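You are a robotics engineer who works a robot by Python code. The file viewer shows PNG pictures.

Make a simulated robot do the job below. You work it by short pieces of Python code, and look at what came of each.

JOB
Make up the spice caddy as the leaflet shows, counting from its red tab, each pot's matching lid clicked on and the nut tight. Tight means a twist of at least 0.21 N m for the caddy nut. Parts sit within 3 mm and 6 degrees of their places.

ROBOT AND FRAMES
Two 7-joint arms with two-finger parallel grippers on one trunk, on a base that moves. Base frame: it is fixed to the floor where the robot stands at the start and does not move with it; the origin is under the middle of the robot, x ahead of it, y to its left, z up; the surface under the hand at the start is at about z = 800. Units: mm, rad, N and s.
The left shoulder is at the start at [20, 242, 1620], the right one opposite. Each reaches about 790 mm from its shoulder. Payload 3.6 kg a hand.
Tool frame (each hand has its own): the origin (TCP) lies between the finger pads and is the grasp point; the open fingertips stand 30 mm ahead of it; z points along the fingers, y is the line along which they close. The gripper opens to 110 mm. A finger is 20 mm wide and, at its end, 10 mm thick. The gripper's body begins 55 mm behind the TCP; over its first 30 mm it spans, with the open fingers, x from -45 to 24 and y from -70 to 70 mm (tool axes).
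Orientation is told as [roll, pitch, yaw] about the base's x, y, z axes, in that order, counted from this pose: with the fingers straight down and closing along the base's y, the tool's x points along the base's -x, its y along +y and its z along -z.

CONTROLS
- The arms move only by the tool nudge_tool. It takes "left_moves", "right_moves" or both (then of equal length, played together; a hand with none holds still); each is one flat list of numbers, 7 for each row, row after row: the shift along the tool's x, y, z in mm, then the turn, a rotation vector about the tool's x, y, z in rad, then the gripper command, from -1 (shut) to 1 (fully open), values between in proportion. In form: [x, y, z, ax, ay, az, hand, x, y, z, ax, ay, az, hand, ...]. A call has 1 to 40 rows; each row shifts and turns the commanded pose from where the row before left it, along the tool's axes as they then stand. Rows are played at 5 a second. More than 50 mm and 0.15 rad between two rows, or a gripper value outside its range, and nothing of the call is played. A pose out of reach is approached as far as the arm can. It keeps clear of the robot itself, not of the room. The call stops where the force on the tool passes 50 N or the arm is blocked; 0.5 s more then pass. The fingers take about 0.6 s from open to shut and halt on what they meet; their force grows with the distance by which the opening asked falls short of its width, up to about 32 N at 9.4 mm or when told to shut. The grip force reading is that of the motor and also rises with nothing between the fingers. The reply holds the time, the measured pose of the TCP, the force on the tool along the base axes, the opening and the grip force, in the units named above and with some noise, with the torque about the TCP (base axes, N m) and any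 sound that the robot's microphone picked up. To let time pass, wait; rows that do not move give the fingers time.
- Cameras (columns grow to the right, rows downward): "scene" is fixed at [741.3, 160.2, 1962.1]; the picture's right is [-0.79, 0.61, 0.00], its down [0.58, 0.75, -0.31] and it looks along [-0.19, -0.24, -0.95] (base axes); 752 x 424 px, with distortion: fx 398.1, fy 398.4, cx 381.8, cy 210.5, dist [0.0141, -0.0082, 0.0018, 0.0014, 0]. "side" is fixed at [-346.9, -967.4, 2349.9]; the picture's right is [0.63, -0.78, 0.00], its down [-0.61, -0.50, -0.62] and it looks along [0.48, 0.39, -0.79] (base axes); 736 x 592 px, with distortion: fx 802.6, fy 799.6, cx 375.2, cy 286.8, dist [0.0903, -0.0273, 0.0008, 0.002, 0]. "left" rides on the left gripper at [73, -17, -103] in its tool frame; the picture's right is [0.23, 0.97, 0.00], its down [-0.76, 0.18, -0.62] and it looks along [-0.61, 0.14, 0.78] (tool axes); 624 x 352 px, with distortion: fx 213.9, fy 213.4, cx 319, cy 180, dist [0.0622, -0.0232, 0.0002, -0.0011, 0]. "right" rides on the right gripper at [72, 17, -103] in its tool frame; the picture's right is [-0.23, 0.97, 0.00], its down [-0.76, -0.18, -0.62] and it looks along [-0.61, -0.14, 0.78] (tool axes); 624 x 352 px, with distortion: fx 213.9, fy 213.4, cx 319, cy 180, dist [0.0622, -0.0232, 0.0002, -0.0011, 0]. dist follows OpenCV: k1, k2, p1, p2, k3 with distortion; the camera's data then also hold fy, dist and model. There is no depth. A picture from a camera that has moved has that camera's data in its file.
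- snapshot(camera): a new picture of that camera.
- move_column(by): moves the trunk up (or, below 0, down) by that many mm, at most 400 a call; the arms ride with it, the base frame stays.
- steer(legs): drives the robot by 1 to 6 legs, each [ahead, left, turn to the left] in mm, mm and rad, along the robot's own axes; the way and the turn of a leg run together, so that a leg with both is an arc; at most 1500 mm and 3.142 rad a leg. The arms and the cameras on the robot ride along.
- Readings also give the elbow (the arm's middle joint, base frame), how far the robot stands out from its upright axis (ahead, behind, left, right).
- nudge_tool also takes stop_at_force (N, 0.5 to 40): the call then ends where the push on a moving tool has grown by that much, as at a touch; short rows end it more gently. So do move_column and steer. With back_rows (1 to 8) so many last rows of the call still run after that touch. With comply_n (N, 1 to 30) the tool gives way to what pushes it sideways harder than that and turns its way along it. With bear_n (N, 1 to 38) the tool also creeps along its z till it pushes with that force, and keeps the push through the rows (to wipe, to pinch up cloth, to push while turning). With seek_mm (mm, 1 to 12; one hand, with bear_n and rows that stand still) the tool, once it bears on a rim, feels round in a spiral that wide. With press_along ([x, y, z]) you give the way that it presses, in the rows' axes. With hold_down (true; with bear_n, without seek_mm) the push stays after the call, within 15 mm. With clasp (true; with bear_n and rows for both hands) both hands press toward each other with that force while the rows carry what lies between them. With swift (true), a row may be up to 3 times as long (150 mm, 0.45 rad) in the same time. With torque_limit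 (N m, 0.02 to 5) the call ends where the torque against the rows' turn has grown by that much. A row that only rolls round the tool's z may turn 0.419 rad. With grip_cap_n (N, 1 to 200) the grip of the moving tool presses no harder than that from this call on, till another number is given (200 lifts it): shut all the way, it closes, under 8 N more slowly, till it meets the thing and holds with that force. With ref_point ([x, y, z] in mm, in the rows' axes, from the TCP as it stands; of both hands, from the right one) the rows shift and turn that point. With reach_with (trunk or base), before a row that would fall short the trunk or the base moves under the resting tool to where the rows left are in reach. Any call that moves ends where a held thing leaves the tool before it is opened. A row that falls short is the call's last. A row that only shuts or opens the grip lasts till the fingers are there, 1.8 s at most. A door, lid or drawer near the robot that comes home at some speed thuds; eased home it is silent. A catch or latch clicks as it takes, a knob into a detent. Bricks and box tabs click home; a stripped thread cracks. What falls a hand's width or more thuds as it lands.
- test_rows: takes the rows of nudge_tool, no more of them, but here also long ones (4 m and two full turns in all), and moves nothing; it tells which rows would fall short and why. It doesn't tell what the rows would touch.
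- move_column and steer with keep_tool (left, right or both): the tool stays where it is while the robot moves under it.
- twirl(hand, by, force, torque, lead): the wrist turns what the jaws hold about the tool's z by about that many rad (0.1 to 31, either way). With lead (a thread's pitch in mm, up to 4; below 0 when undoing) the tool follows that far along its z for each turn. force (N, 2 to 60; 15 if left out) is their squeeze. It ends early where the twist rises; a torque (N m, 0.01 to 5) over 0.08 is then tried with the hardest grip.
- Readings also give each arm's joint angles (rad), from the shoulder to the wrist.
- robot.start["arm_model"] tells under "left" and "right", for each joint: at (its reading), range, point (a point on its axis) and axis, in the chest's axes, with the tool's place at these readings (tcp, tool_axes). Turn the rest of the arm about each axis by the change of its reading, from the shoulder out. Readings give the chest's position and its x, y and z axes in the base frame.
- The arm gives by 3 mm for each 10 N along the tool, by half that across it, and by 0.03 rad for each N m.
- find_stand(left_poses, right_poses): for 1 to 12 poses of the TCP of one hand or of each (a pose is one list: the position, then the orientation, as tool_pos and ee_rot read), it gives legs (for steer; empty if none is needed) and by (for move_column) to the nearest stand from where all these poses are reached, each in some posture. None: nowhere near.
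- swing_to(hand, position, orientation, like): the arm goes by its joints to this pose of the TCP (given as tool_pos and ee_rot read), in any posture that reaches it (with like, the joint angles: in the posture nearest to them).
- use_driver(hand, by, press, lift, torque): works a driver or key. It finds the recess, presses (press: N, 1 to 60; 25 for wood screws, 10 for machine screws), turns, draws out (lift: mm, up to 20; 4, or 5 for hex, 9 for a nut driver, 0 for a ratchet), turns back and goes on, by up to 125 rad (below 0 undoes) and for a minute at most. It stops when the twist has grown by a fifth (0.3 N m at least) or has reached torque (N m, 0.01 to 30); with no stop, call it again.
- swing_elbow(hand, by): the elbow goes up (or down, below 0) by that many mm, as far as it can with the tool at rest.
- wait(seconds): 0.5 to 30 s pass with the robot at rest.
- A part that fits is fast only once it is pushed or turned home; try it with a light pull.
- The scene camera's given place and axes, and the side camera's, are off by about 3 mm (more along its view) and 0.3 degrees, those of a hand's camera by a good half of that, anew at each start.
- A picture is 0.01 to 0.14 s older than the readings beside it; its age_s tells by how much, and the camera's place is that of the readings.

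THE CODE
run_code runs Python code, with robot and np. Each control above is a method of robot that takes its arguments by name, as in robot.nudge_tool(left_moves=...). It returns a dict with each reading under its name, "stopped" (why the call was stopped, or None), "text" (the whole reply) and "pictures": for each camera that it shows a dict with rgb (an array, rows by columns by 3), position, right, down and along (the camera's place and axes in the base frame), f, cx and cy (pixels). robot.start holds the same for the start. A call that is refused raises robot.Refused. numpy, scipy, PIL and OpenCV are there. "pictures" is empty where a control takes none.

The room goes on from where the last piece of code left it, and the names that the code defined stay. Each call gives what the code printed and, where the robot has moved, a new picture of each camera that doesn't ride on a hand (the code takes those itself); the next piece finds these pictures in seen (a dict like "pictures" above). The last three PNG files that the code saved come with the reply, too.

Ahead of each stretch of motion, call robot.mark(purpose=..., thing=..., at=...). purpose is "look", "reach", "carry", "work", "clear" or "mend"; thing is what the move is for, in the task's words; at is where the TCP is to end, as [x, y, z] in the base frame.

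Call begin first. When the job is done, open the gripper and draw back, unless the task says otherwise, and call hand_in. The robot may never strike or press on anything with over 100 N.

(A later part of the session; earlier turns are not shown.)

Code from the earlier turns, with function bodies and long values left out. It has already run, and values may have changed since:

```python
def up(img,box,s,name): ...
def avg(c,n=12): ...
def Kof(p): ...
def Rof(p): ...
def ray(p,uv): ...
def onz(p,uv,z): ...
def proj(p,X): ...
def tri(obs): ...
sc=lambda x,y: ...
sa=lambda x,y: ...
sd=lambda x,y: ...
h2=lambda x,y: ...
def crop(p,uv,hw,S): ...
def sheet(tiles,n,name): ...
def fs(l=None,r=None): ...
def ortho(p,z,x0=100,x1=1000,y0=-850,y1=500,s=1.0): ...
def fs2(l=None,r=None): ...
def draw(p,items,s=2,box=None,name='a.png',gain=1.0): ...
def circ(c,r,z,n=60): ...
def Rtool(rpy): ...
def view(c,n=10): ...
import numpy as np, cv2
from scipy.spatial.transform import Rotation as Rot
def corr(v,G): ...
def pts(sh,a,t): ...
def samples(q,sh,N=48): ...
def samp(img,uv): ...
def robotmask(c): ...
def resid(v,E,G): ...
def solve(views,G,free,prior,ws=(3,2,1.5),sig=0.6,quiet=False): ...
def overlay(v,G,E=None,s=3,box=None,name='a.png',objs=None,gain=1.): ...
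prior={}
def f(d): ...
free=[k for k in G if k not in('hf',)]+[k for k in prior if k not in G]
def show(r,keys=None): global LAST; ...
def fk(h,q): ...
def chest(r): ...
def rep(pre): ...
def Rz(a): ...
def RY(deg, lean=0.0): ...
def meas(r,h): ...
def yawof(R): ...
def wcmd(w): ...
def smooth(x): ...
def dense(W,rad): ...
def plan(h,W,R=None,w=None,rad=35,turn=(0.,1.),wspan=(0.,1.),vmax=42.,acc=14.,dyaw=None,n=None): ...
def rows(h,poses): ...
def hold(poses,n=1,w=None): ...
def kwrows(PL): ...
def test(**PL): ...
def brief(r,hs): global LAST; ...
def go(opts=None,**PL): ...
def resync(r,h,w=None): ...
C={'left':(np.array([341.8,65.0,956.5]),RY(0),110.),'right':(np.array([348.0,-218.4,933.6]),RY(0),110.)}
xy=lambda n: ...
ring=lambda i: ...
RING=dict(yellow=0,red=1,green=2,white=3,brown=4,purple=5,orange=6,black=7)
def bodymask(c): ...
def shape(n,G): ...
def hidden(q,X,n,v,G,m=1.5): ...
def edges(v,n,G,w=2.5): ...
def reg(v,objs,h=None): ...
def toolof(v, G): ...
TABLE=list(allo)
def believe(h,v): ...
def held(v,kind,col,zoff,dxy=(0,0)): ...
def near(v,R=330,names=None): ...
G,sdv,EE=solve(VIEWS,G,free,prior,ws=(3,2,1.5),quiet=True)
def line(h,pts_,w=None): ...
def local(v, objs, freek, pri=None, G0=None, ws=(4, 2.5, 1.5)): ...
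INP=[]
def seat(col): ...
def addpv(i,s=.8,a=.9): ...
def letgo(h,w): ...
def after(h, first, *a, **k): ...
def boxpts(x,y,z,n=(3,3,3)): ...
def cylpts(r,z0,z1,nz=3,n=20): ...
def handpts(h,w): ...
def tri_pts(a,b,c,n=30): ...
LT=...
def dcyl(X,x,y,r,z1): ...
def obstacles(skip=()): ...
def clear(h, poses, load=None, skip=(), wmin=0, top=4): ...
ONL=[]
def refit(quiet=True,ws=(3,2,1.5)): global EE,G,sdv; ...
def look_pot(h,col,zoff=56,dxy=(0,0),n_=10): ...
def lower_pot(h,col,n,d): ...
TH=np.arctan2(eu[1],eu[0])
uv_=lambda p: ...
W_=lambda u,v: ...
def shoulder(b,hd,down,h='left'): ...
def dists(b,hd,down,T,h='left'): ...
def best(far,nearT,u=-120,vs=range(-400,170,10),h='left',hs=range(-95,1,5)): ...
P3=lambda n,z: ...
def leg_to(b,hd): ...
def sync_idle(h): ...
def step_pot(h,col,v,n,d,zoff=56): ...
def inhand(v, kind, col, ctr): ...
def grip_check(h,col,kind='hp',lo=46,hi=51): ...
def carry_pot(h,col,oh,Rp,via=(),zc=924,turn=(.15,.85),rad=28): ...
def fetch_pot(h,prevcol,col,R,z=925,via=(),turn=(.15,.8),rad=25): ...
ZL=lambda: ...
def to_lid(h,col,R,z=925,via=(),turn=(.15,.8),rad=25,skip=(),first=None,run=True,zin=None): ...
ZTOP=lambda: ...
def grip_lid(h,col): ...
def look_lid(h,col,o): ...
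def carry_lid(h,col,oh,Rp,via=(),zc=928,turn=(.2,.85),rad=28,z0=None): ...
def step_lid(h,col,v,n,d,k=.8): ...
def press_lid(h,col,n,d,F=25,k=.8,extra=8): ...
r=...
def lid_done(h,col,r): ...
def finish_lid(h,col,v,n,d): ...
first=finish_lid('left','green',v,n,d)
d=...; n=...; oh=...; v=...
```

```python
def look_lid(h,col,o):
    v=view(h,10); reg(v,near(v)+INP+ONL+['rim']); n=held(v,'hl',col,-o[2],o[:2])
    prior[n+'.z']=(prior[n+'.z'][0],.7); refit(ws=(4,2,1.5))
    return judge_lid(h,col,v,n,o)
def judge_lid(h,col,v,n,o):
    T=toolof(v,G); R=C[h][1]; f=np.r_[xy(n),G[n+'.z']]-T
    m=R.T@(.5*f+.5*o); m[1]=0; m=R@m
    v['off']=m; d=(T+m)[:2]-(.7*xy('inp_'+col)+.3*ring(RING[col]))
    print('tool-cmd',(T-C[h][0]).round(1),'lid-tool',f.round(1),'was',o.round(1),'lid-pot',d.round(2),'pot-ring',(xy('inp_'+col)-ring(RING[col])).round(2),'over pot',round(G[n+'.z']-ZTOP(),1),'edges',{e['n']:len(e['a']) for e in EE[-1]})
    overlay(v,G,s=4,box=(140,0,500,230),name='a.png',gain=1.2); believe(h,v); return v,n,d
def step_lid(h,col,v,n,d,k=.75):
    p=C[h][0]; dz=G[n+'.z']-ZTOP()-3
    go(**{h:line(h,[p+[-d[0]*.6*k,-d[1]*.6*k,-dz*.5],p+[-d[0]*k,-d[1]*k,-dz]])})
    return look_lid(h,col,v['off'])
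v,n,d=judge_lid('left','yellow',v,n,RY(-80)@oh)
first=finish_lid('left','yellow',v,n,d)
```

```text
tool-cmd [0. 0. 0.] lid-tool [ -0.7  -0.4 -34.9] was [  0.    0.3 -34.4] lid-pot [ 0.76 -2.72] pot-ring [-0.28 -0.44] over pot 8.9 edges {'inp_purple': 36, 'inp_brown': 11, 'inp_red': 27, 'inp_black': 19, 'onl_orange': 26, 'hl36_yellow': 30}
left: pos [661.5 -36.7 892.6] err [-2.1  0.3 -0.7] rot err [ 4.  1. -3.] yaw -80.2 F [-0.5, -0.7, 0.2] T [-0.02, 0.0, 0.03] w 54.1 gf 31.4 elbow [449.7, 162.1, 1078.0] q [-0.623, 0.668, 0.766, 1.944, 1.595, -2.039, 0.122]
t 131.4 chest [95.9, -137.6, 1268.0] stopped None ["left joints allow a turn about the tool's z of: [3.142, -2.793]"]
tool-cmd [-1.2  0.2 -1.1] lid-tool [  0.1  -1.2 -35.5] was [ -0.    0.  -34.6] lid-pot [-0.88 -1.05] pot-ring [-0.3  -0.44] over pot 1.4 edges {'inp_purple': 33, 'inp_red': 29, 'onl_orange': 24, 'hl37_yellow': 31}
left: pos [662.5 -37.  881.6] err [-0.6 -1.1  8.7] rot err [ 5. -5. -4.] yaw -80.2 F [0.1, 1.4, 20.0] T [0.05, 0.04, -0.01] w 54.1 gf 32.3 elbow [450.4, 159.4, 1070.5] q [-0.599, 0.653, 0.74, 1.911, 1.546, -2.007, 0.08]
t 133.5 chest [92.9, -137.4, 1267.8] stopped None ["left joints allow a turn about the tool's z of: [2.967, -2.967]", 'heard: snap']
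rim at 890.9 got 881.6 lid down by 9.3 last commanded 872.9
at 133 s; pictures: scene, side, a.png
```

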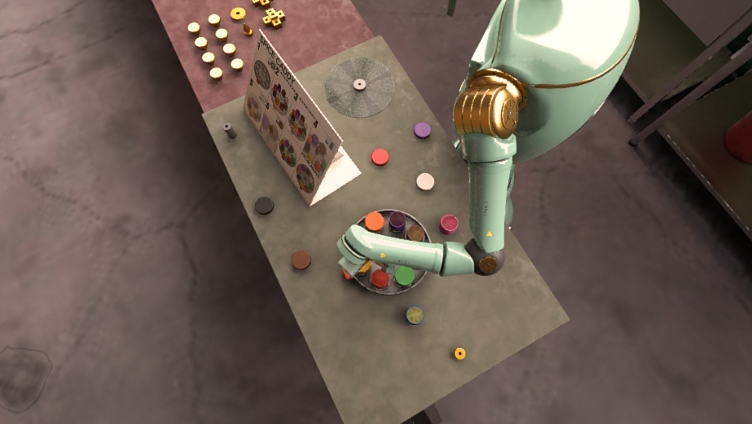

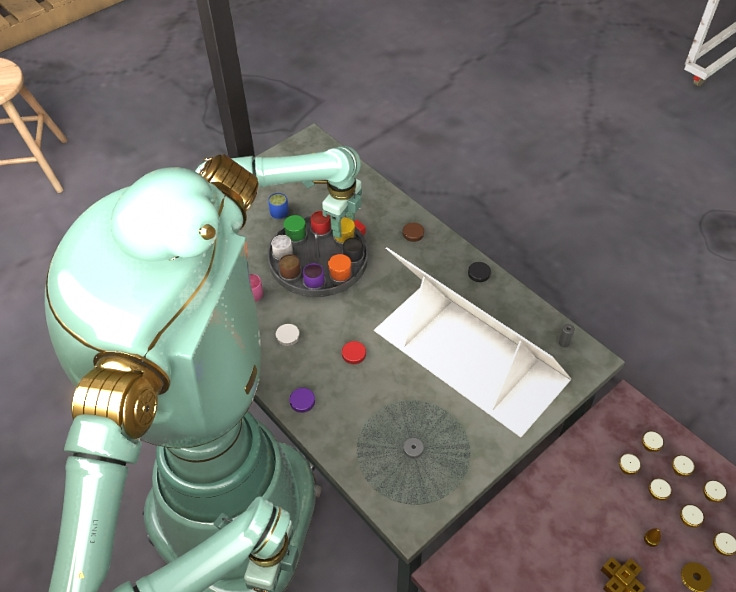

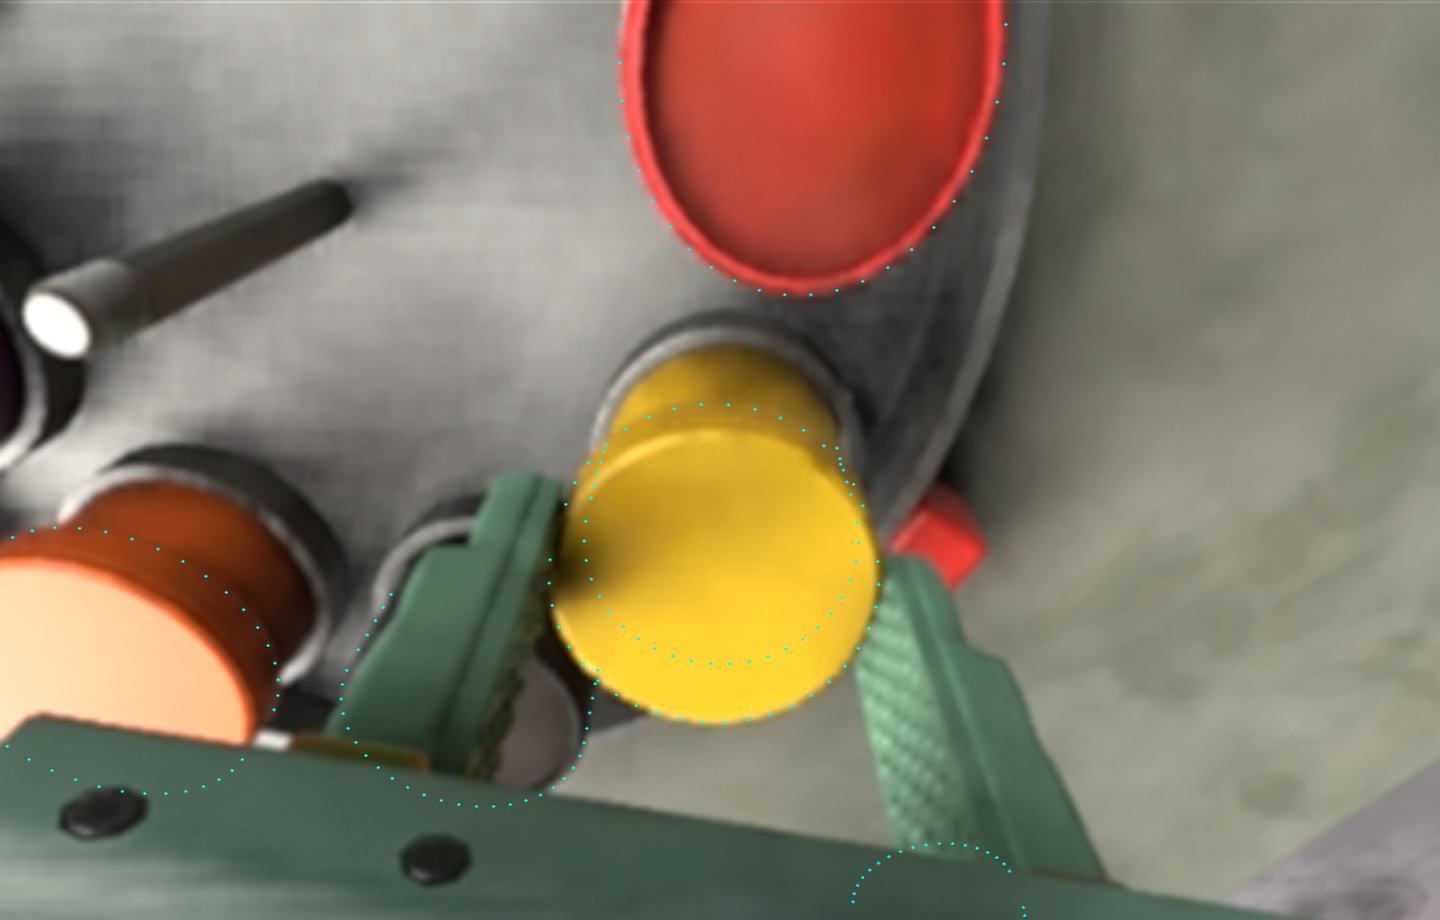

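```python
def armclear(S,Wr,phis=(0,30,45,60,90)):
    S=np.array(S,float); Wr=np.array(Wr,float); D=np.linalg.norm(Wr-S); e=(Wr-S)/D
    a=(313.**2-290.**2+D*D)/(2*D); rho=np.sqrt(max(313.**2-a*a,0))
    dn=np.array([0,0,-1.])+e*e[2]; dn/=np.linalg.norm(dn); lf=np.cross([0,0,1.],e); lf/=np.linalg.norm(lf)
    o=[]
    for ph in phis:
        E=S+a*e+rho*(np.cos(np.radians(ph))*dn+np.sin(np.radians(ph))*lf); o.append(round(linkclear(S,E,Wr)))
    return round(D),round(rho),o
def linkclear(S,E,Wr):
    t=np.linspace(0,1,30)[:,None]
    return min(LT.query(S+(E-S)*t)[0].min()-45,LT.query(E+(Wr-E)*t)[0].min()-38,LT.query(E)[0]-48)
print({k:uv_(xy(k)).round() for k in TABLE})
for v0,hd in [(-130,-70),(-130,-75),(-130,-80),(-130,-85)]:
    S=shoulder(W_(-120,v0),TH+np.radians(hd),352)
    print(v0,hd,S.round(),[armclear(S,[*xy('lid_black'),z+190]) for z in(832,870)],np.linalg.norm(S-[*ring(4),1095]).round(),np.linalg.norm(S-[*ring(5),1095]).round())
for v0,hd,dn in [(-380,-85,352),(-380,-85,310),(-380,-85,280),(-380,-95,280),(-350,-95,280),(-350,-95,260)]:
    S=shoulder(W_(-120,v0),TH+np.radians(hd),dn)
    print(v0,hd,dn,S.round(),[armclear(S,[*xy('spacer'),z+190]) for z in(866,900)])
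```

```text
{'lid_purple': array([  64., -265.]), 'lid_red': array([ 231., -246.]), 'lid_white': array([ 148., -105.]), 'lid_black': array([ 620., -272.]), 'lid_brown': array([591., -65.]), 'pot_pink': array([161.,  51.]), 'pot_blue': array([378., 228.]), 'nut': array([320., 374.]), 'spacer': array([ 615., -548.]), 'hub': array([ 166., -513.])}
-130 -70 [ 331. -113. 1268.] [(581, 81, [-1, 39, 57, 74, 101]), (566, 104, [0, 50, 74, 95, 127])] 257.0 249.0
-130 -75 [ 330. -135. 1268.] [(573, 94, [-11, 33, 54, 73, 104]), (557, 115, [-10, 44, 69, 92, 127])] 268.0 254.0
-130 -80 [ 326. -156. 1268.] [(567, 103, [-19, 26, 48, 68, 101]), (552, 122, [-18, 36, 62, 87, 125])] 280.0 262.0
-130 -85 [ 321. -177. 1268.] [(564, 107, [-30, 17, 39, 61, 95]), (548, 126, [-29, 26, 53, 78, 118])] 295.0 273.0
-380 -85 352 [ 282. -424. 1268.] [(551, 122, [-34, -36, -33, -5, 58]), (539, 135, [-34, -40, -24, 7, 76])]
-380 -85 310 [ 282. -415. 1310.] [(571, 96, [-15, -6, 6, 25, 73]), (557, 115, [-11, -6, 9, 34, 92])]
-380 -85 280 [ 283. -410. 1340.] [(587, 69, [20, 30, 39, 52, 84]), (571, 96, [17, 25, 37, 57, 104])]
-380 -95 280 [ 270. -450. 1340.] [(583, 77, [12, 23, 34, 47, 81]), (567, 102, [12, 23, 34, 53, 102])]
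-350 -95 280 [ 274. -421. 1340.] [(589, 64, [23, 33, 42, 53, 81]), (574, 93, [19, 28, 40, 57, 102])]
-350 -95 260 [ 275. -418. 1360.] [(600, 32, [55, 60, 65, 70, 82]), (583, 77, [40, 51, 61, 75, 108])]
at 133 s; pictures: none, as the robot has not moved
```

```python
def ride(p,b0,h0,b1,h1):
    return np.r_[np.array(b1)+Rz(h1-h0)[:2,:2]@(np.array(p[:2])-b0),p[2]]
bx,by_,bh=LAST['robot x, y, heading']; b0=np.array([bx,by_]); b1=W_(-120,-130); h1=TH+np.radians(-73)
pre=ride([*xy('lid_black'),862],b1,h1,b0,bh); print(pre,np.degrees(h1-bh))
t=C['left'][0][:2]
p=after('left',first,[[*t,908],[pre[0]-15,pre[1]+8,895],pre],RY(-20-np.degrees(h1-bh)),74,turn=(.18,.95),wspan=(.2,.6),rad=[25,40])
if test(left=p) and clear('left',p,skip=['onl_yellow'],wmin=49)>5:
    robot.mark(purpose='reach',thing='black lid',at=[*xy('lid_black'),ZL()])
    r=go(left=p)
    def links(r,h='left'):
        c,Cc=chest(r); P_=fk(h,r[h+'_joint angles'])[2]; return [c+Cc@P_[i] for i in(1,3,5)]
    L=links(r)
    for f in (0,.5,.8,1): print(f,round(linkclear(*[ride(x,b0,bh,b0+(b1-b0)*f,bh+(h1-bh)*f) for x in L])))
```

```text
[ 832.99929597 -139.38863564  862.        ] -17.706851661585393
test {'left': 17} every row is in reach
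clearance [(('finger', 'inp_black'), (15.4, 4)), (('finger', 'tray'), (19.9, 1)), (('finger', 'lid_brown'), (21.3, 17)), (('finger', 'post'), (32.2, 2))]
left: pos [ 833.4 -139.6  862.3] err [ 0.4 -0.2  0.3] rot err [-2.  0. -4.] yaw -2.5 F [-0.1, 0.3, -0.3] T [0.0, -0.02, -0.01] w 74.3 gf 0.1 elbow [577.8, -5.0, 1093.1] q [0.316, 0.932, 0.127, 0.949, 1.414, -1.806, 1.084]
t 137.6 chest [94.8, -139.1, 1267.1] stopped None ["left joints allow a turn about the tool's z of: [4.014, -1.92]"]
0 217
0.5 146
0.8 107
1 82
at 138 s; pictures: scene, side
```

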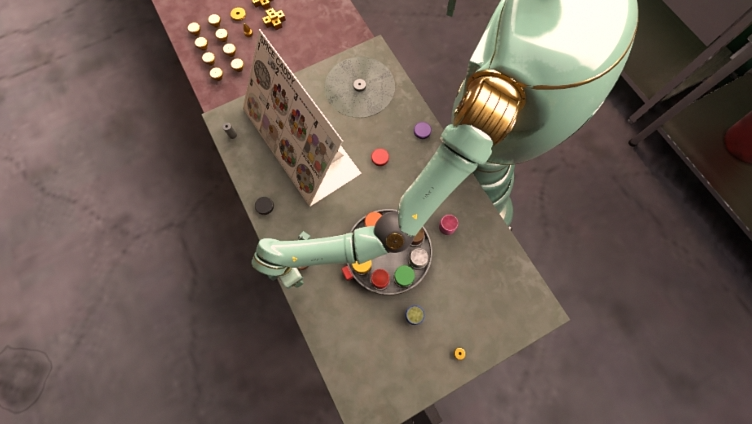

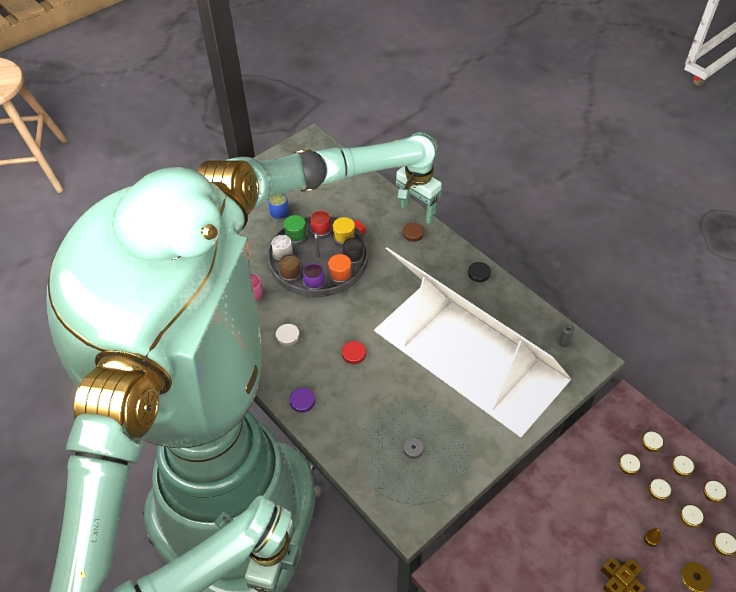

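```python
def drive(b1,h1,**k):
    r=robot.steer(legs=[leg_to(b1,h1)],**k); 
    global LAST; LAST=r
    for h in('left','right'):
        if k.get('keep_tool') in(h,'both'): continue
        p,R=meas(r,h); d=np.radians(yawof(R)-yawof(C[h][1])); C[h]=(p,Rz(d)@C[h][1],C[h][2])
    brief(r,['left']); print('base',r['robot x, y, heading'],uv_(r['robot x, y, heading']).round(),'rel',round(np.degrees(r['robot x, y, heading'][2]-TH),1),'right',r['right_tool_pos'],'stands',r['stands out']); return r
def look_at(h,name):
    v=view(h,10); reg(v,near(v,300)+INP+ONL); refit(ws=(4,2,1.5)); print('tool-cmd',(toolof(v,G)-C[h][0]).round(1),name+'-tool',(xy(name)-toolof(v,G)[:2]).round(1),{e['n']:len(e['a']) for e in EE[-1]})
    believe(h,v); overlay(v,G,s=2,name='a.png'); return v
r=drive(b1,h1)
v=look_at('left','lid_black'); print(linkclear(*links(LAST)))
```

```text
left: pos [ 795.1 -360.8  861.8] err [0. 0. 0.] rot err [-0. -1. -0.] yaw -20.0 F [0.1, 0.4, -0.8] T [-0.02, 0.0, 0.0] w 74.3 gf 0.1 elbow [591.1, -158.7, 1095.4] q [0.314, 0.934, 0.127, 0.949, 1.414, -1.806, 1.084]
t 139.0 chest [91.0, -140.7, 1266.6] stopped None []
base [85.5, -112.9, -1.42] [-118. -133.] rel -72.2 right [-197.7, -453.4, 946.3] stands [412.0, 317.0, 720.0, 607.0]
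tool-cmd [ 0.  -0.1  0. ] lid_black-tool [-3.7 -6.3] {'lid_black': 48, 'lid_brown': 28}
88.18535139068233
at 139 s; pictures: scene, side, a.png
```

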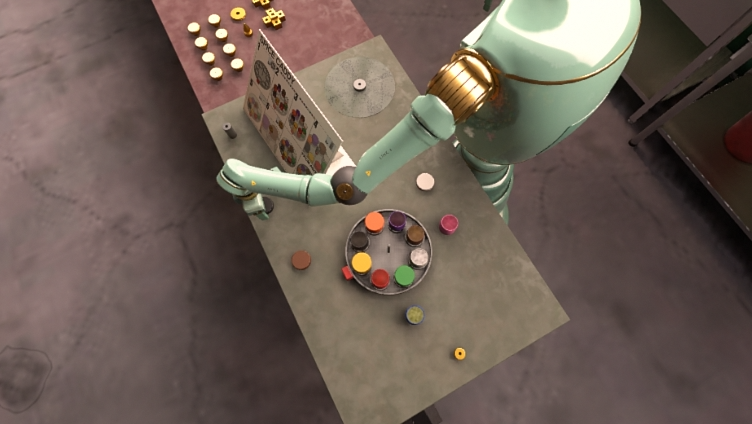

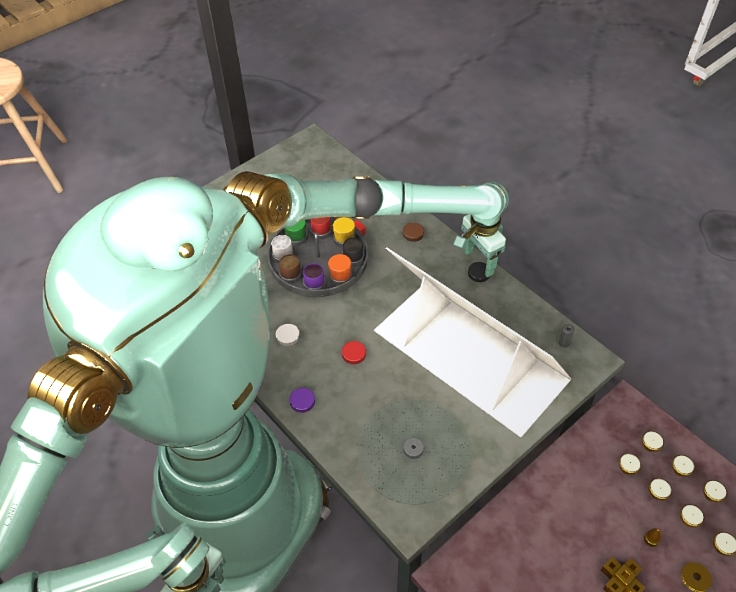

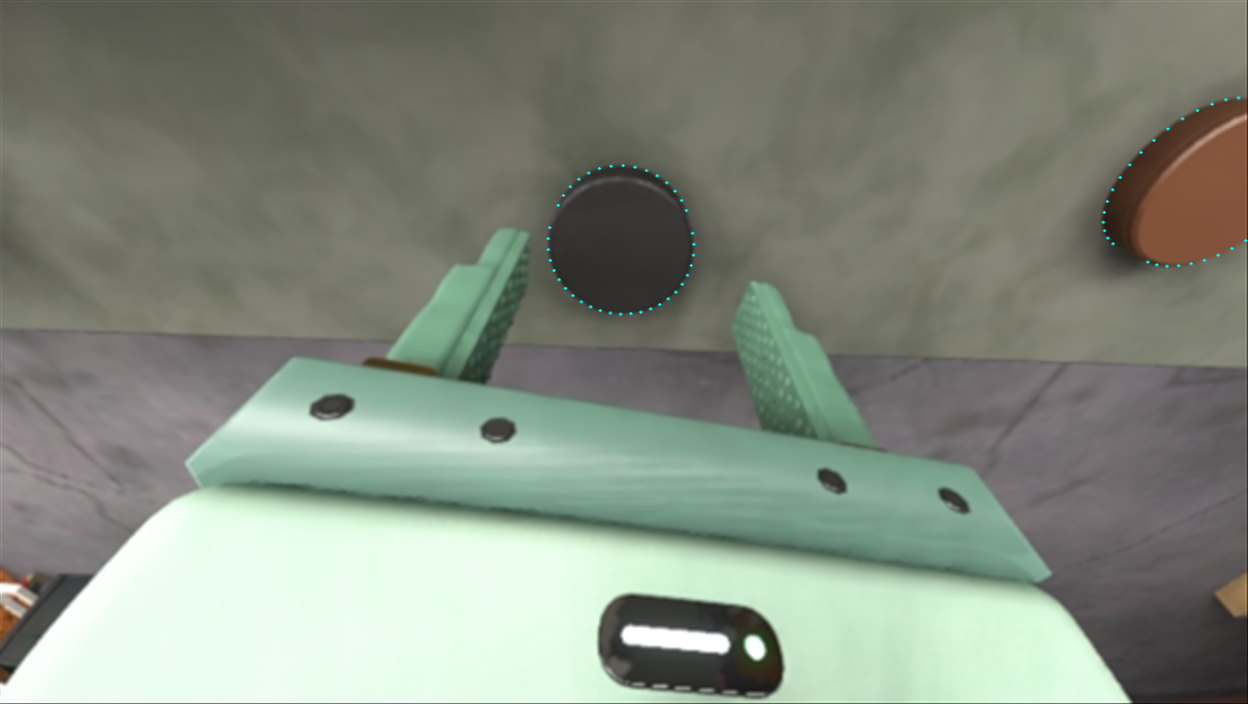

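```python
def grip_lid(h,col):
    P_=xy('lid_'+col); p0=C[h][0]; e=P_-p0[:2]; t=P_-e*min(.2,.4/max(np.linalg.norm(e),1e-6))
    W=[np.r_[t,ZL()]] if np.linalg.norm(e)<3 else [np.r_[t,ZL()+12],np.r_[t,ZL()]]
    go(**{h:hold(plan(h,W,acc=6,rad=6),1,44)})
    return grip_check(h,col,'hl',51,57)
oh=grip_lid('left','black'); print(linkclear(*links(LAST)))
if oh is not None:
    res=carry_lid('left','black',oh,RY(22),zc=914,z0=872,via=[[770,-230,905]],rad=[20,90,25],turn=(.25,.88))
    if res: v,n,d=res
```

```text
left: pos [ 791.7 -367.3  831.8] err [ 0.  -0.4  0.2] rot err [-0. -1. -0.] yaw -20.0 F [-0.1, 0.3, 0.3] T [-0.01, -0.01, 0.01] w 53.7 gf 29.2 elbow [582.3, -171.1, 1086.5] q [0.382, 0.885, 0.077, 0.834, 1.33, -1.703, 0.998]
t 140.8 chest [90.6, -140.9, 1266.6] stopped None ["left joints allow a turn about the tool's z of: [4.014, -2.094]"]
in hand [-0.1 -0.1 33.3] tool-cmd [0.1 0.4 0.2] []
68.64956052253666
test {'left': 14} every row is in reach
clearance [(('load', 'onl_yellow'), (10.8, 14)), (('load', 'onl_orange'), (12.4, 14)), (('finger', 'onl_yellow'), (16.2, 14)), (('finger', 'onl_orange'), (32.1, 14))]
left: pos [627.9 -92.2 895.7] err [-1.5  1.   0. ] rot err [-4.  1.  2.] yaw 22.1 F [-0.5, 0.9, -0.7] T [0.01, 0.01, -0.04] w 53.7 gf 29.9 elbow [432.2, 120.2, 1095.0] q [-0.901, 0.361, 1.011, 2.112, 1.585, -1.951, 1.923]
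t 144.0 chest [90.6, -140.8, 1266.2] stopped None ["left joints allow a turn about the tool's z of: [4.887, -1.047]"]
tool-cmd [-0.8  1.1  0.4] lid-tool [ -0.6  -0.5 -33.1] was [  0.1  -0.  -33.3] lid-pot [-0.87  1.04] pot-ring [1.15 0.08] over pot 7.6 edges {'lid_brown': 16, 'pot_blue': 23, 'inp_brown': 13, 'inp_red': 12, 'inp_white': 32, 'onl_orange': 30, 'onl_green': 23, 'rim': 13, 'hl40_black': 32}
at 144 s; pictures: scene, side, a.png
```

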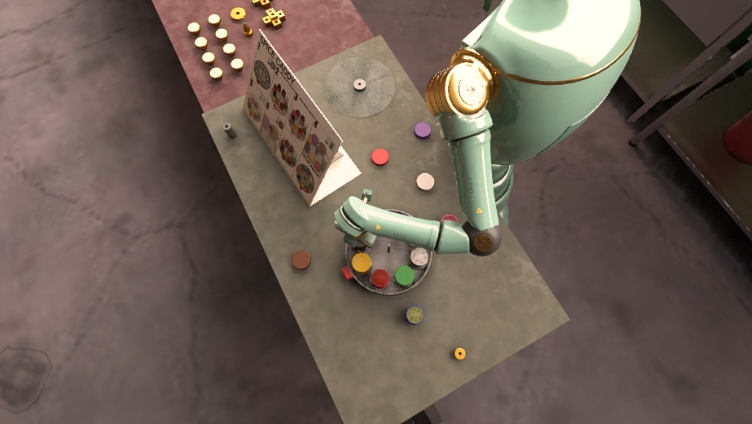

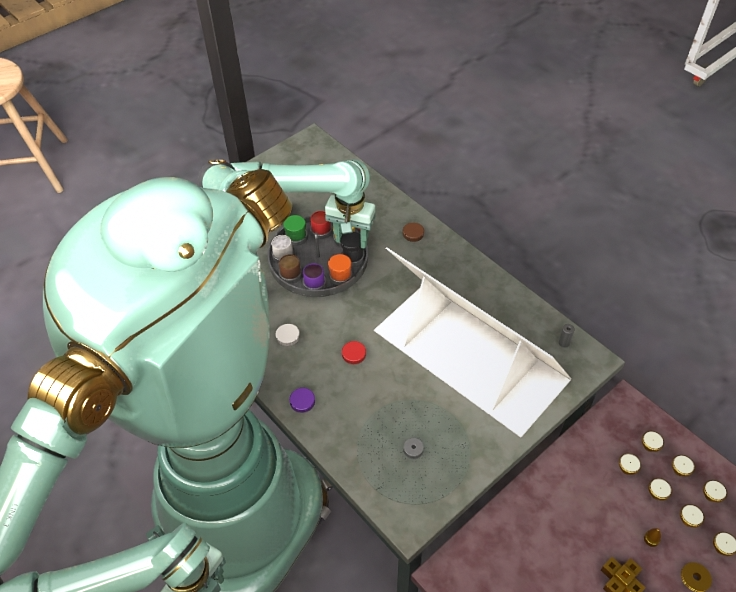

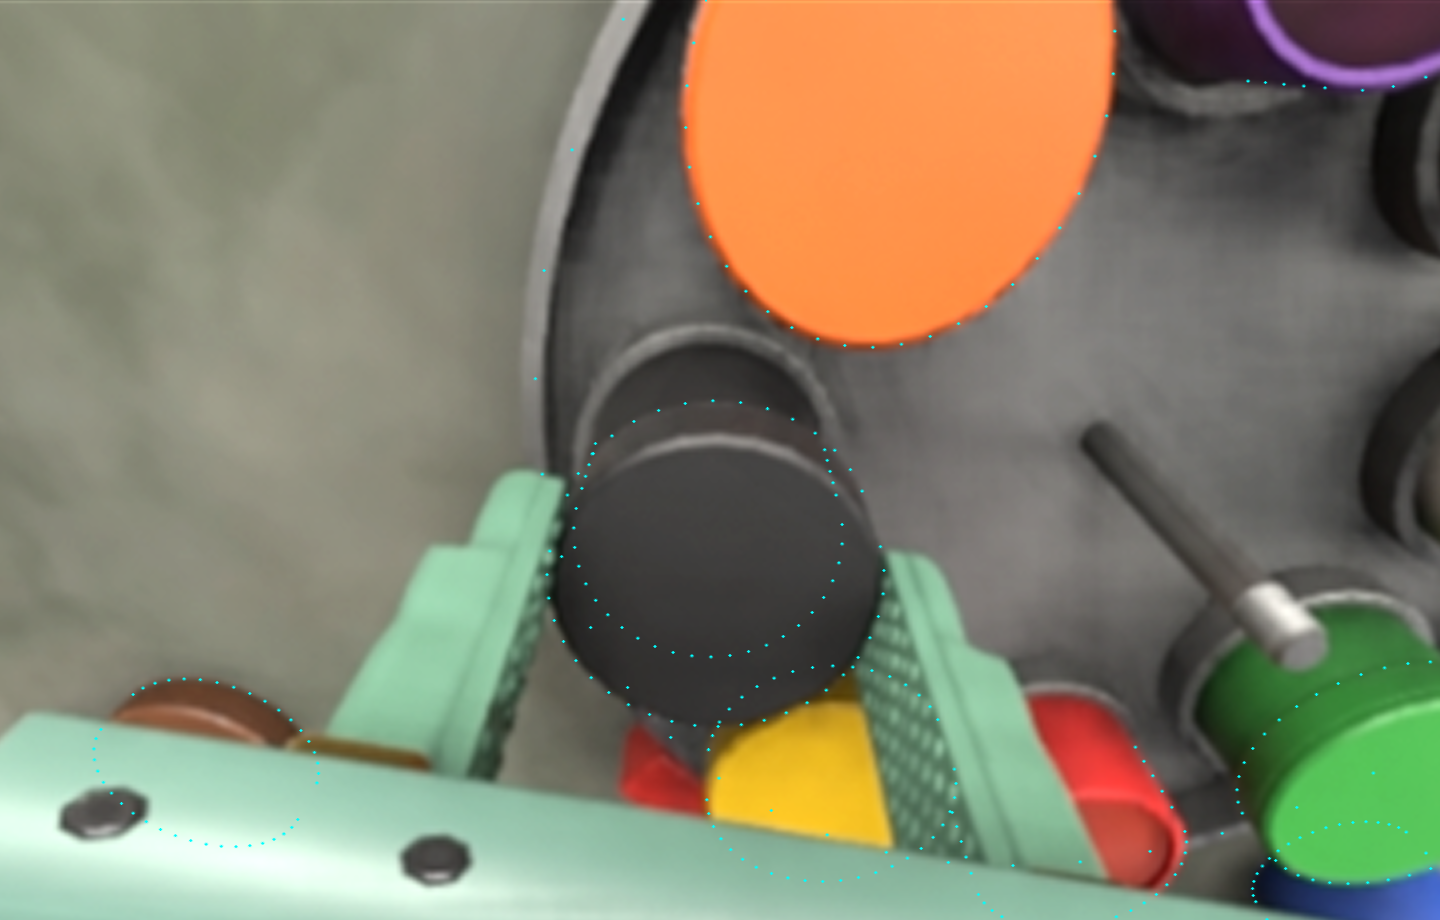

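```python
first=finish_lid('left','black',v,n,d)
def column(by,**k):
    global LAST
    r=robot.move_column(by=by,**k); LAST=r
    for h in('left','right'):
        if k.get('keep_tool') in(h,'both'): continue
        C[h]=(meas(r,h)[0],C[h][1],C[h][2])
    brief(r,['left','right']); print(r['trunk travel left (down, up)']); return r
if first:
    robot.mark(purpose='clear',thing='black lid',at=list(first[-1][0]+[0,0,75]))
    go(left=first); print(C['left'][0])
    r=column(75)
```

```text
left: pos [627.5 -92.6 891.5] err [-1.8  0.3  0. ] rot err [-4.  4. -1.] yaw 21.9 F [0.1, 1.0, 0.3] T [0.0, -0.01, -0.01] w 53.7 gf 30.0 elbow [431.5, 118.2, 1095.0] q [-0.89, 0.36, 1.002, 2.1, 1.571, -1.943, 1.913]
t 144.7 chest [90.6, -140.4, 1264.9] stopped None ["left joints allow a turn about the tool's z of: [4.887, -1.047]"]
tool-cmd [-0.1 -0.2 -0. ] lid-tool [ -0.2  -0.1 -33.1] was [ -0.3  -0.1 -33.2] lid-pot [-0.24  0.19] pot-ring [ 1.14 -0.12] over pot 3.0 edges {'lid_brown': 15, 'pot_blue': 21, 'inp_brown': 11, 'inp_red': 11, 'inp_white': 30, 'onl_orange': 30, 'onl_green': 26, 'rim': 15, 'hl41_black': 34}
left: pos [629.6 -94.4 879.2] err [ 0.2 -1.2  8.8] rot err [ 0. -3. -2.] yaw 21.9 F [-0.1, 0.6, 3.7] T [0.04, -0.02, -0.02] w 53.7 gf 29.5 elbow [428.4, 112.4, 1084.1] q [-0.853, 0.347, 0.977, 2.073, 1.522, -1.936, 1.888]
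t 147.5 chest [89.7, -140.4, 1266.3] stopped stopped in row 10 (left hand): the force on the tool changed by as much as was asked; the commanded pose now lies on the row's line, as far along as the tool got ["left joints allow a turn about the tool's z of: [4.887, -1.047]", 'heard: snap', "stopped in row 10 (left hand): the force on the tool changed by as much as was asked; the commanded pose now lies on the row's line, as far along as the tool got"]
rim at 888.4 got 879.2 lid down by 9.2 last commanded 870.4
left: pos [628.6 -94.3 878.9] err [-0.8 -1.1 -0.3] rot err [-1. -1. -2.] yaw 21.9 F [0.6, 0.1, 0.1] T [0.0, -0.03, -0.02] w 65.9 gf 0.0 elbow [426.2, 112.2, 1083.1] q [-0.852, 0.346, 0.976, 2.072, 1.518, -1.934, 1.887]
t 148.2 chest [90.9, -139.2, 1267.6] stopped None ["left joints allow a turn about the tool's z of: [4.887, -1.047]"]
[629.3519372  -93.22796519 879.2       ]
left: pos [630.6 -94.8 953.4] err [0. 0. 0.] rot err [-4.  4. -3.] yaw 21.8 F [1.6, -0.1, -0.5] T [0.02, 0.02, -0.03] w 65.9 gf 0.0 elbow [485.3, 141.9, 1236.9] q [-1.157, 0.581, 0.859, 2.061, 1.508, -1.55, 1.944]
right: pos [-197.7 -455.5 1019.3] err [0. 0. 0.] rot err [ 3. -1. -0.] yaw -81.8 F [-0.2, 0.7, 0.6] T [-0.02, -0.02, 0.01] w 74.2 gf 0.1 elbow [-429.1, -288.0, 1253.3] q [0.515, 1.293, -0.859, 2.264, 1.686, -1.752, 1.436]
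t 149.6 chest [87.9, -126.8, 1342.9] stopped None []
[-455.0, 308.0]
at 150 s; pictures: scene, side, a.png
```

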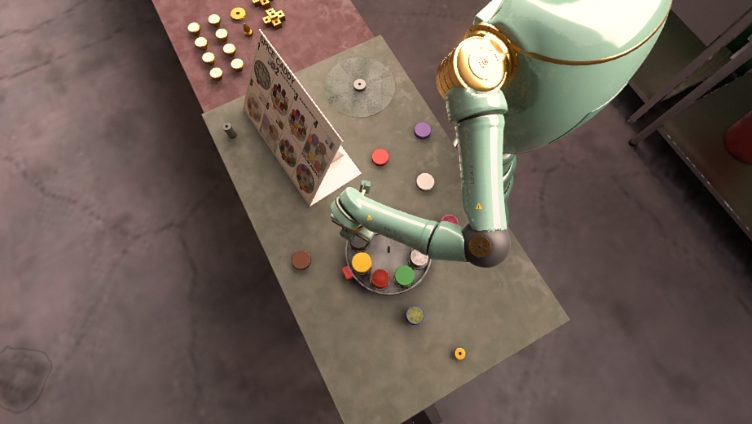

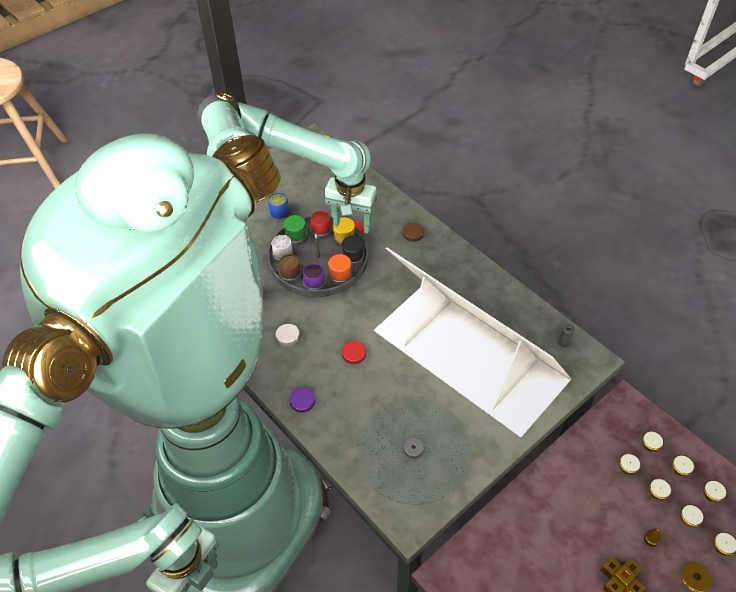

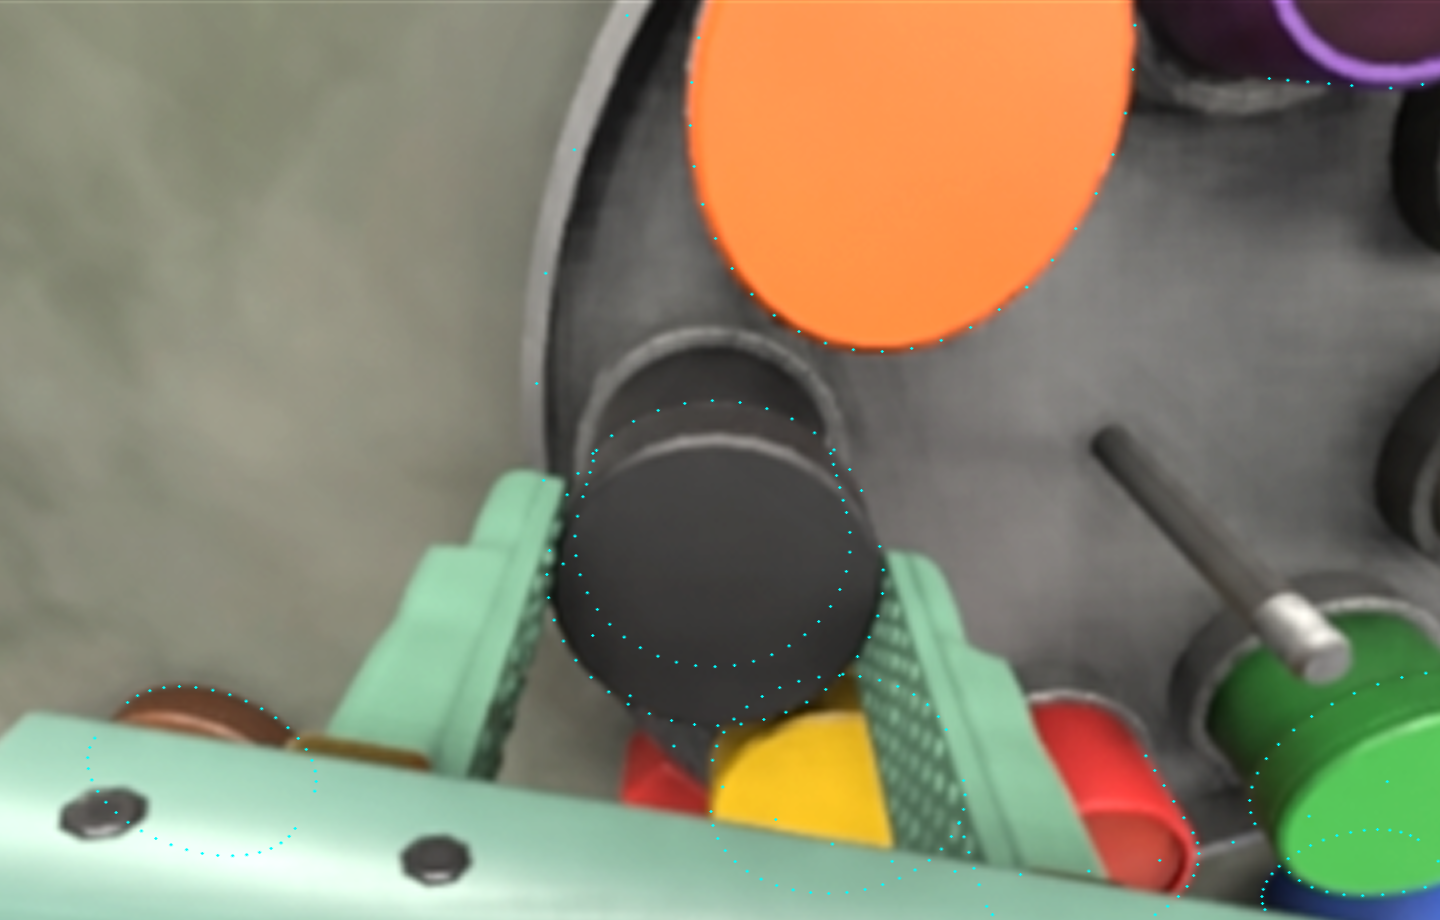

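```python
P_=xy('lid_brown')
p=plan('left',[[P_[0]-30,P_[1]+12,915],[*P_,ZL()+16]],RY(35),74,rad=40,turn=(0,.8))
p2=after('left',hold(after('left',p,[[*P_,ZL()]]),1,44),[[*P_,915],[600,-85,918],[*ring(4),918],[*ring(4),ZTOP()+40]],RY(68),rad=[28,80,25],turn=(.2,.85))
if test(left=p2) and clear('left',p,skip=['lid_brown'])>5:
    robot.mark(purpose='reach',thing='brown lid',at=[*P_,ZL()]); go(left=p)
    v=look_at('left','lid_brown')
    oh=grip_lid('left','brown')
    if oh is not None:
        res=carry_lid('left','brown',oh,RY(68),zc=920,z0=915,via=[[580,-105,922]],rad=[28,70,25])
        if res: v,n,d=res
```

```text
test {'left': 28} every row is in reach
clearance [(('finger', 'onl_black'), (46.3, 4)), (('finger', 'onl_yellow'), (48.7, 4)), (('finger', 'post'), (59.0, 1)), (('finger', 'tray'), (68.1, 6))]
left: pos [ 793.  -156.5  849.6] err [-2.7  1.7  2. ] rot err [-4. -1.  4.] yaw 35.2 F [-0.1, 0.6, 0.9] T [0.02, -0.01, 0.01] w 73.7 gf 0.0 elbow [557.7, -21.2, 1140.3] q [-0.333, 0.813, 0.565, 1.005, 1.372, -1.501, 1.651]
t 151.9 chest [88.4, -125.6, 1340.3] stopped None ["left joints allow a turn about the tool's z of: [4.538, -1.396]"]
tool-cmd [-2.2  1.2  1.8] lid_brown-tool [ 2.2 -1.3] {'lid_brown': 47, 'onl_yellow': 20}
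left: pos [ 795.5 -157.3  831.7] err [0.1 0.7 0.1] rot err [-2. -3.  4.] yaw 35.2 F [-1.1, -0.5, 0.8] T [-0.03, 0.0, 0.02] w 54.6 gf 31.8 elbow [558.3, -39.3, 1137.9] q [-0.257, 0.81, 0.518, 0.897, 1.333, -1.442, 1.581]
t 153.6 chest [88.5, -125.8, 1340.3] stopped None ["left joints allow a turn about the tool's z of: [4.538, -2.443]"]
in hand [-0.1  0.4 32.2] tool-cmd [-0.4 -0.  -1. ] []
test {'left': 15} every row is in reach
clearance [(('load', 'inp_purple'), (15.2, 15)), (('load', 'inp_white'), (16.1, 15)), (('finger', 'inp_purple'), (21.8, 15)), (('load', 'post'), (22.6, 12))]
left: pos [491.7 -10.9 893.3] err [ 1.2 -1.6 -1.1] rot err [-2.  1.  1.] yaw 68.1 F [0.7, 0.2, 0.5] T [-0.04, 0.0, 0.01] w 54.6 gf 31.6 elbow [245.5, 125.0, 1149.9] q [-0.927, -0.236, 0.906, 2.218, 1.131, -1.695, 2.262]
t 157.0 chest [88.1, -124.7, 1341.7] stopped None ["left joints allow a turn about the tool's z of: [5.411, 0.0]"]
tool-cmd [ 0.9 -0.2 -1.8] lid-tool [ -0.    0.  -32.4] was [ -0.3   0.2 -32.2] lid-pot [ 1.31 -0.67] pot-ring [ 0.42 -0.74] over pot 5.1 edges {'pot_pink': 58, 'inp_purple': 34, 'inp_red': 11, 'onl_orange': 13, 'onl_yellow': 47, 'onl_black': 14, 'rim': 14, 'hl44_brown': 33}
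at 157 s; pictures: scene, side, a.png
```

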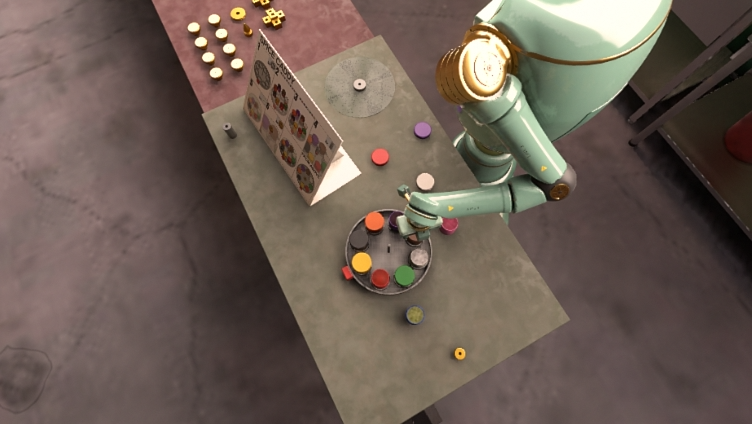

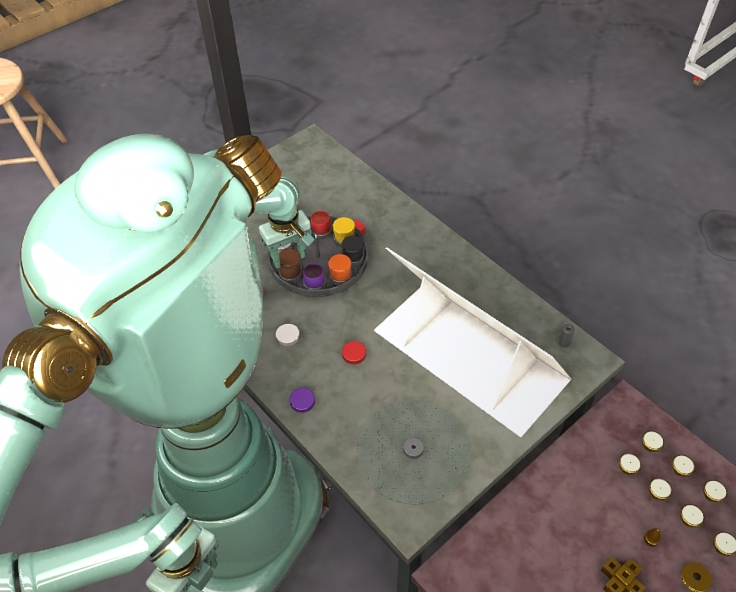

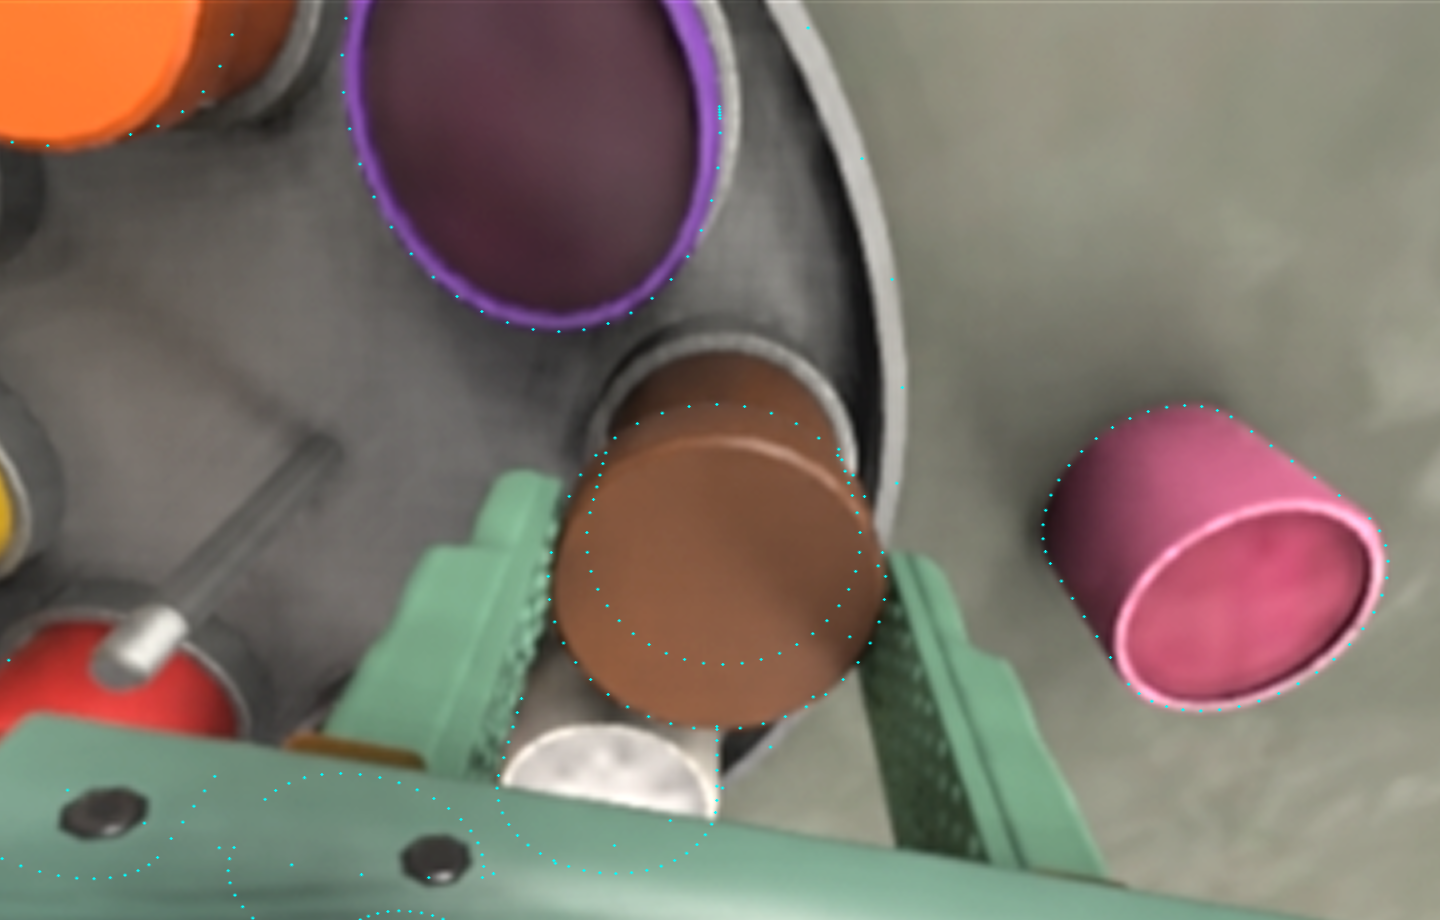

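```python
first=finish_lid('left','brown',v,n,d)
def longtest(h,legs):
    # legs: (position, orientation) pairs, cut into rows of a few cm for the tester
    poses=[];keep=C[h]
    for q,Q in legs:
        p0,R0_,w=poses[-1] if poses else C[h]; q=np.array(q,float)
        rv=Rot.from_matrix(R0_.T@Q).as_rotvec(); k=int(max(1,np.ceil(np.linalg.norm(q-p0)/70),np.ceil(np.linalg.norm(rv)/.5)))
        poses+=[(p0+(q-p0)*(i+1)/k,R0_@Rot.from_rotvec(rv*(i+1)/k).as_matrix(),w) for i in range(k)]
    t=robot.test_rows(**{h+'_moves':rows(h,poses)})['text']; print(len(poses),t[:170]); return poses
if first:
    t=C['left'][0][:2]; up_=([*t,906],C['left'][1])
    W_l,R_l,P_l=xy('lid_white'),xy('lid_red'),xy('lid_purple')
    for ps in (70,30,0):
        print('white',ps,end=' '); longtest('left',[up_,([420,-75,895],RY(ps)),([*W_l,862],RY(ps)),([*W_l,832],RY(ps)),([*W_l,858],RY(ps)),([430,-50,905],RY(45)),([*ring(3),912],RY(40)),([*ring(3),875],RY(40))])
    for ps in (-20,-45):
        print('red',ps,end=' '); longtest('left',[up_,([450,-160,900],RY(20)),([*R_l,880],RY(ps)),([*R_l,832],RY(ps)),([*R_l,880],RY(ps)),([520,-130,915],RY(-45)),([*ring(1),925],RY(-45)),([*ring(1),875],RY(-45))])
    for ps in (-60,-100,-135):
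        print('purple',ps,end=' '); longtest('left',[up_,([450,-160,900],RY(10)),([370,-270,880],RY(ps/2-20)),([*P_l,855],RY(ps)),([*P_l,832],RY(ps)),([*P_l,855],RY(ps)),([380,-240,890],RY(-70)),([*ring(5),912],RY(-54)),([*ring(5),875],RY(-54))])
```

```text
left: pos [490.   -7.9 891. ] err [-0.4  1.1  0.5] rot err [-2.  1.  3.] yaw 68.2 F [-0.5, 0.4, -0.6] T [0.04, 0.03, 0.0] w 54.6 gf 31.9 elbow [245.3, 124.7, 1149.4] q [-0.925, -0.239, 0.904, 2.213, 1.126, -1.688, 2.255]
t 157.8 chest [88.1, -124.6, 1341.7] stopped None ["left joints allow a turn about the tool's z of: [5.411, 0.0]"]
tool-cmd [-0.1 -0.1  0.3] lid-tool [  0.1  -0.4 -32. ] was [  0.    0.1 -32.3] lid-pot [ 0.16 -0.38] pot-ring [ 0.41 -0.74] over pot 3.6 edges {'pot_pink': 58, 'inp_purple': 33, 'inp_red': 12, 'onl_orange': 13, 'onl_yellow': 46, 'rim': 14, 'hl45_brown': 31}
left: pos [490.4  -9.5 877.3] err [ 0.3 -0.7  8.1] rot err [-1. -4.  1.] yaw 68.1 F [-0.6, 1.4, 20.5] T [0.04, 0.04, 0.05] w 54.4 gf 32.5 elbow [244.9, 122.0, 1147.2] q [-0.901, -0.241, 0.894, 2.162, 1.08, -1.644, 2.218]
t 160.2 chest [87.4, -126.1, 1340.7] stopped None ["left joints allow a turn about the tool's z of: [5.411, 0.0]", 'heard: snap']
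rim at 887.2 got 877.3 lid down by 9.9 last commanded 869.2
white 70 12 every row is in reach
white 30 12 every row is in reach
white 0 13 every row is in reach
red -20 15 every row is in reach
red -45 16 every row is in reach
purple -60 18 every row is in reach
purple -100 18 every row is in reach
purple -135 19 every row is in reach
at 160 s; pictures: scene, side, a.png
```

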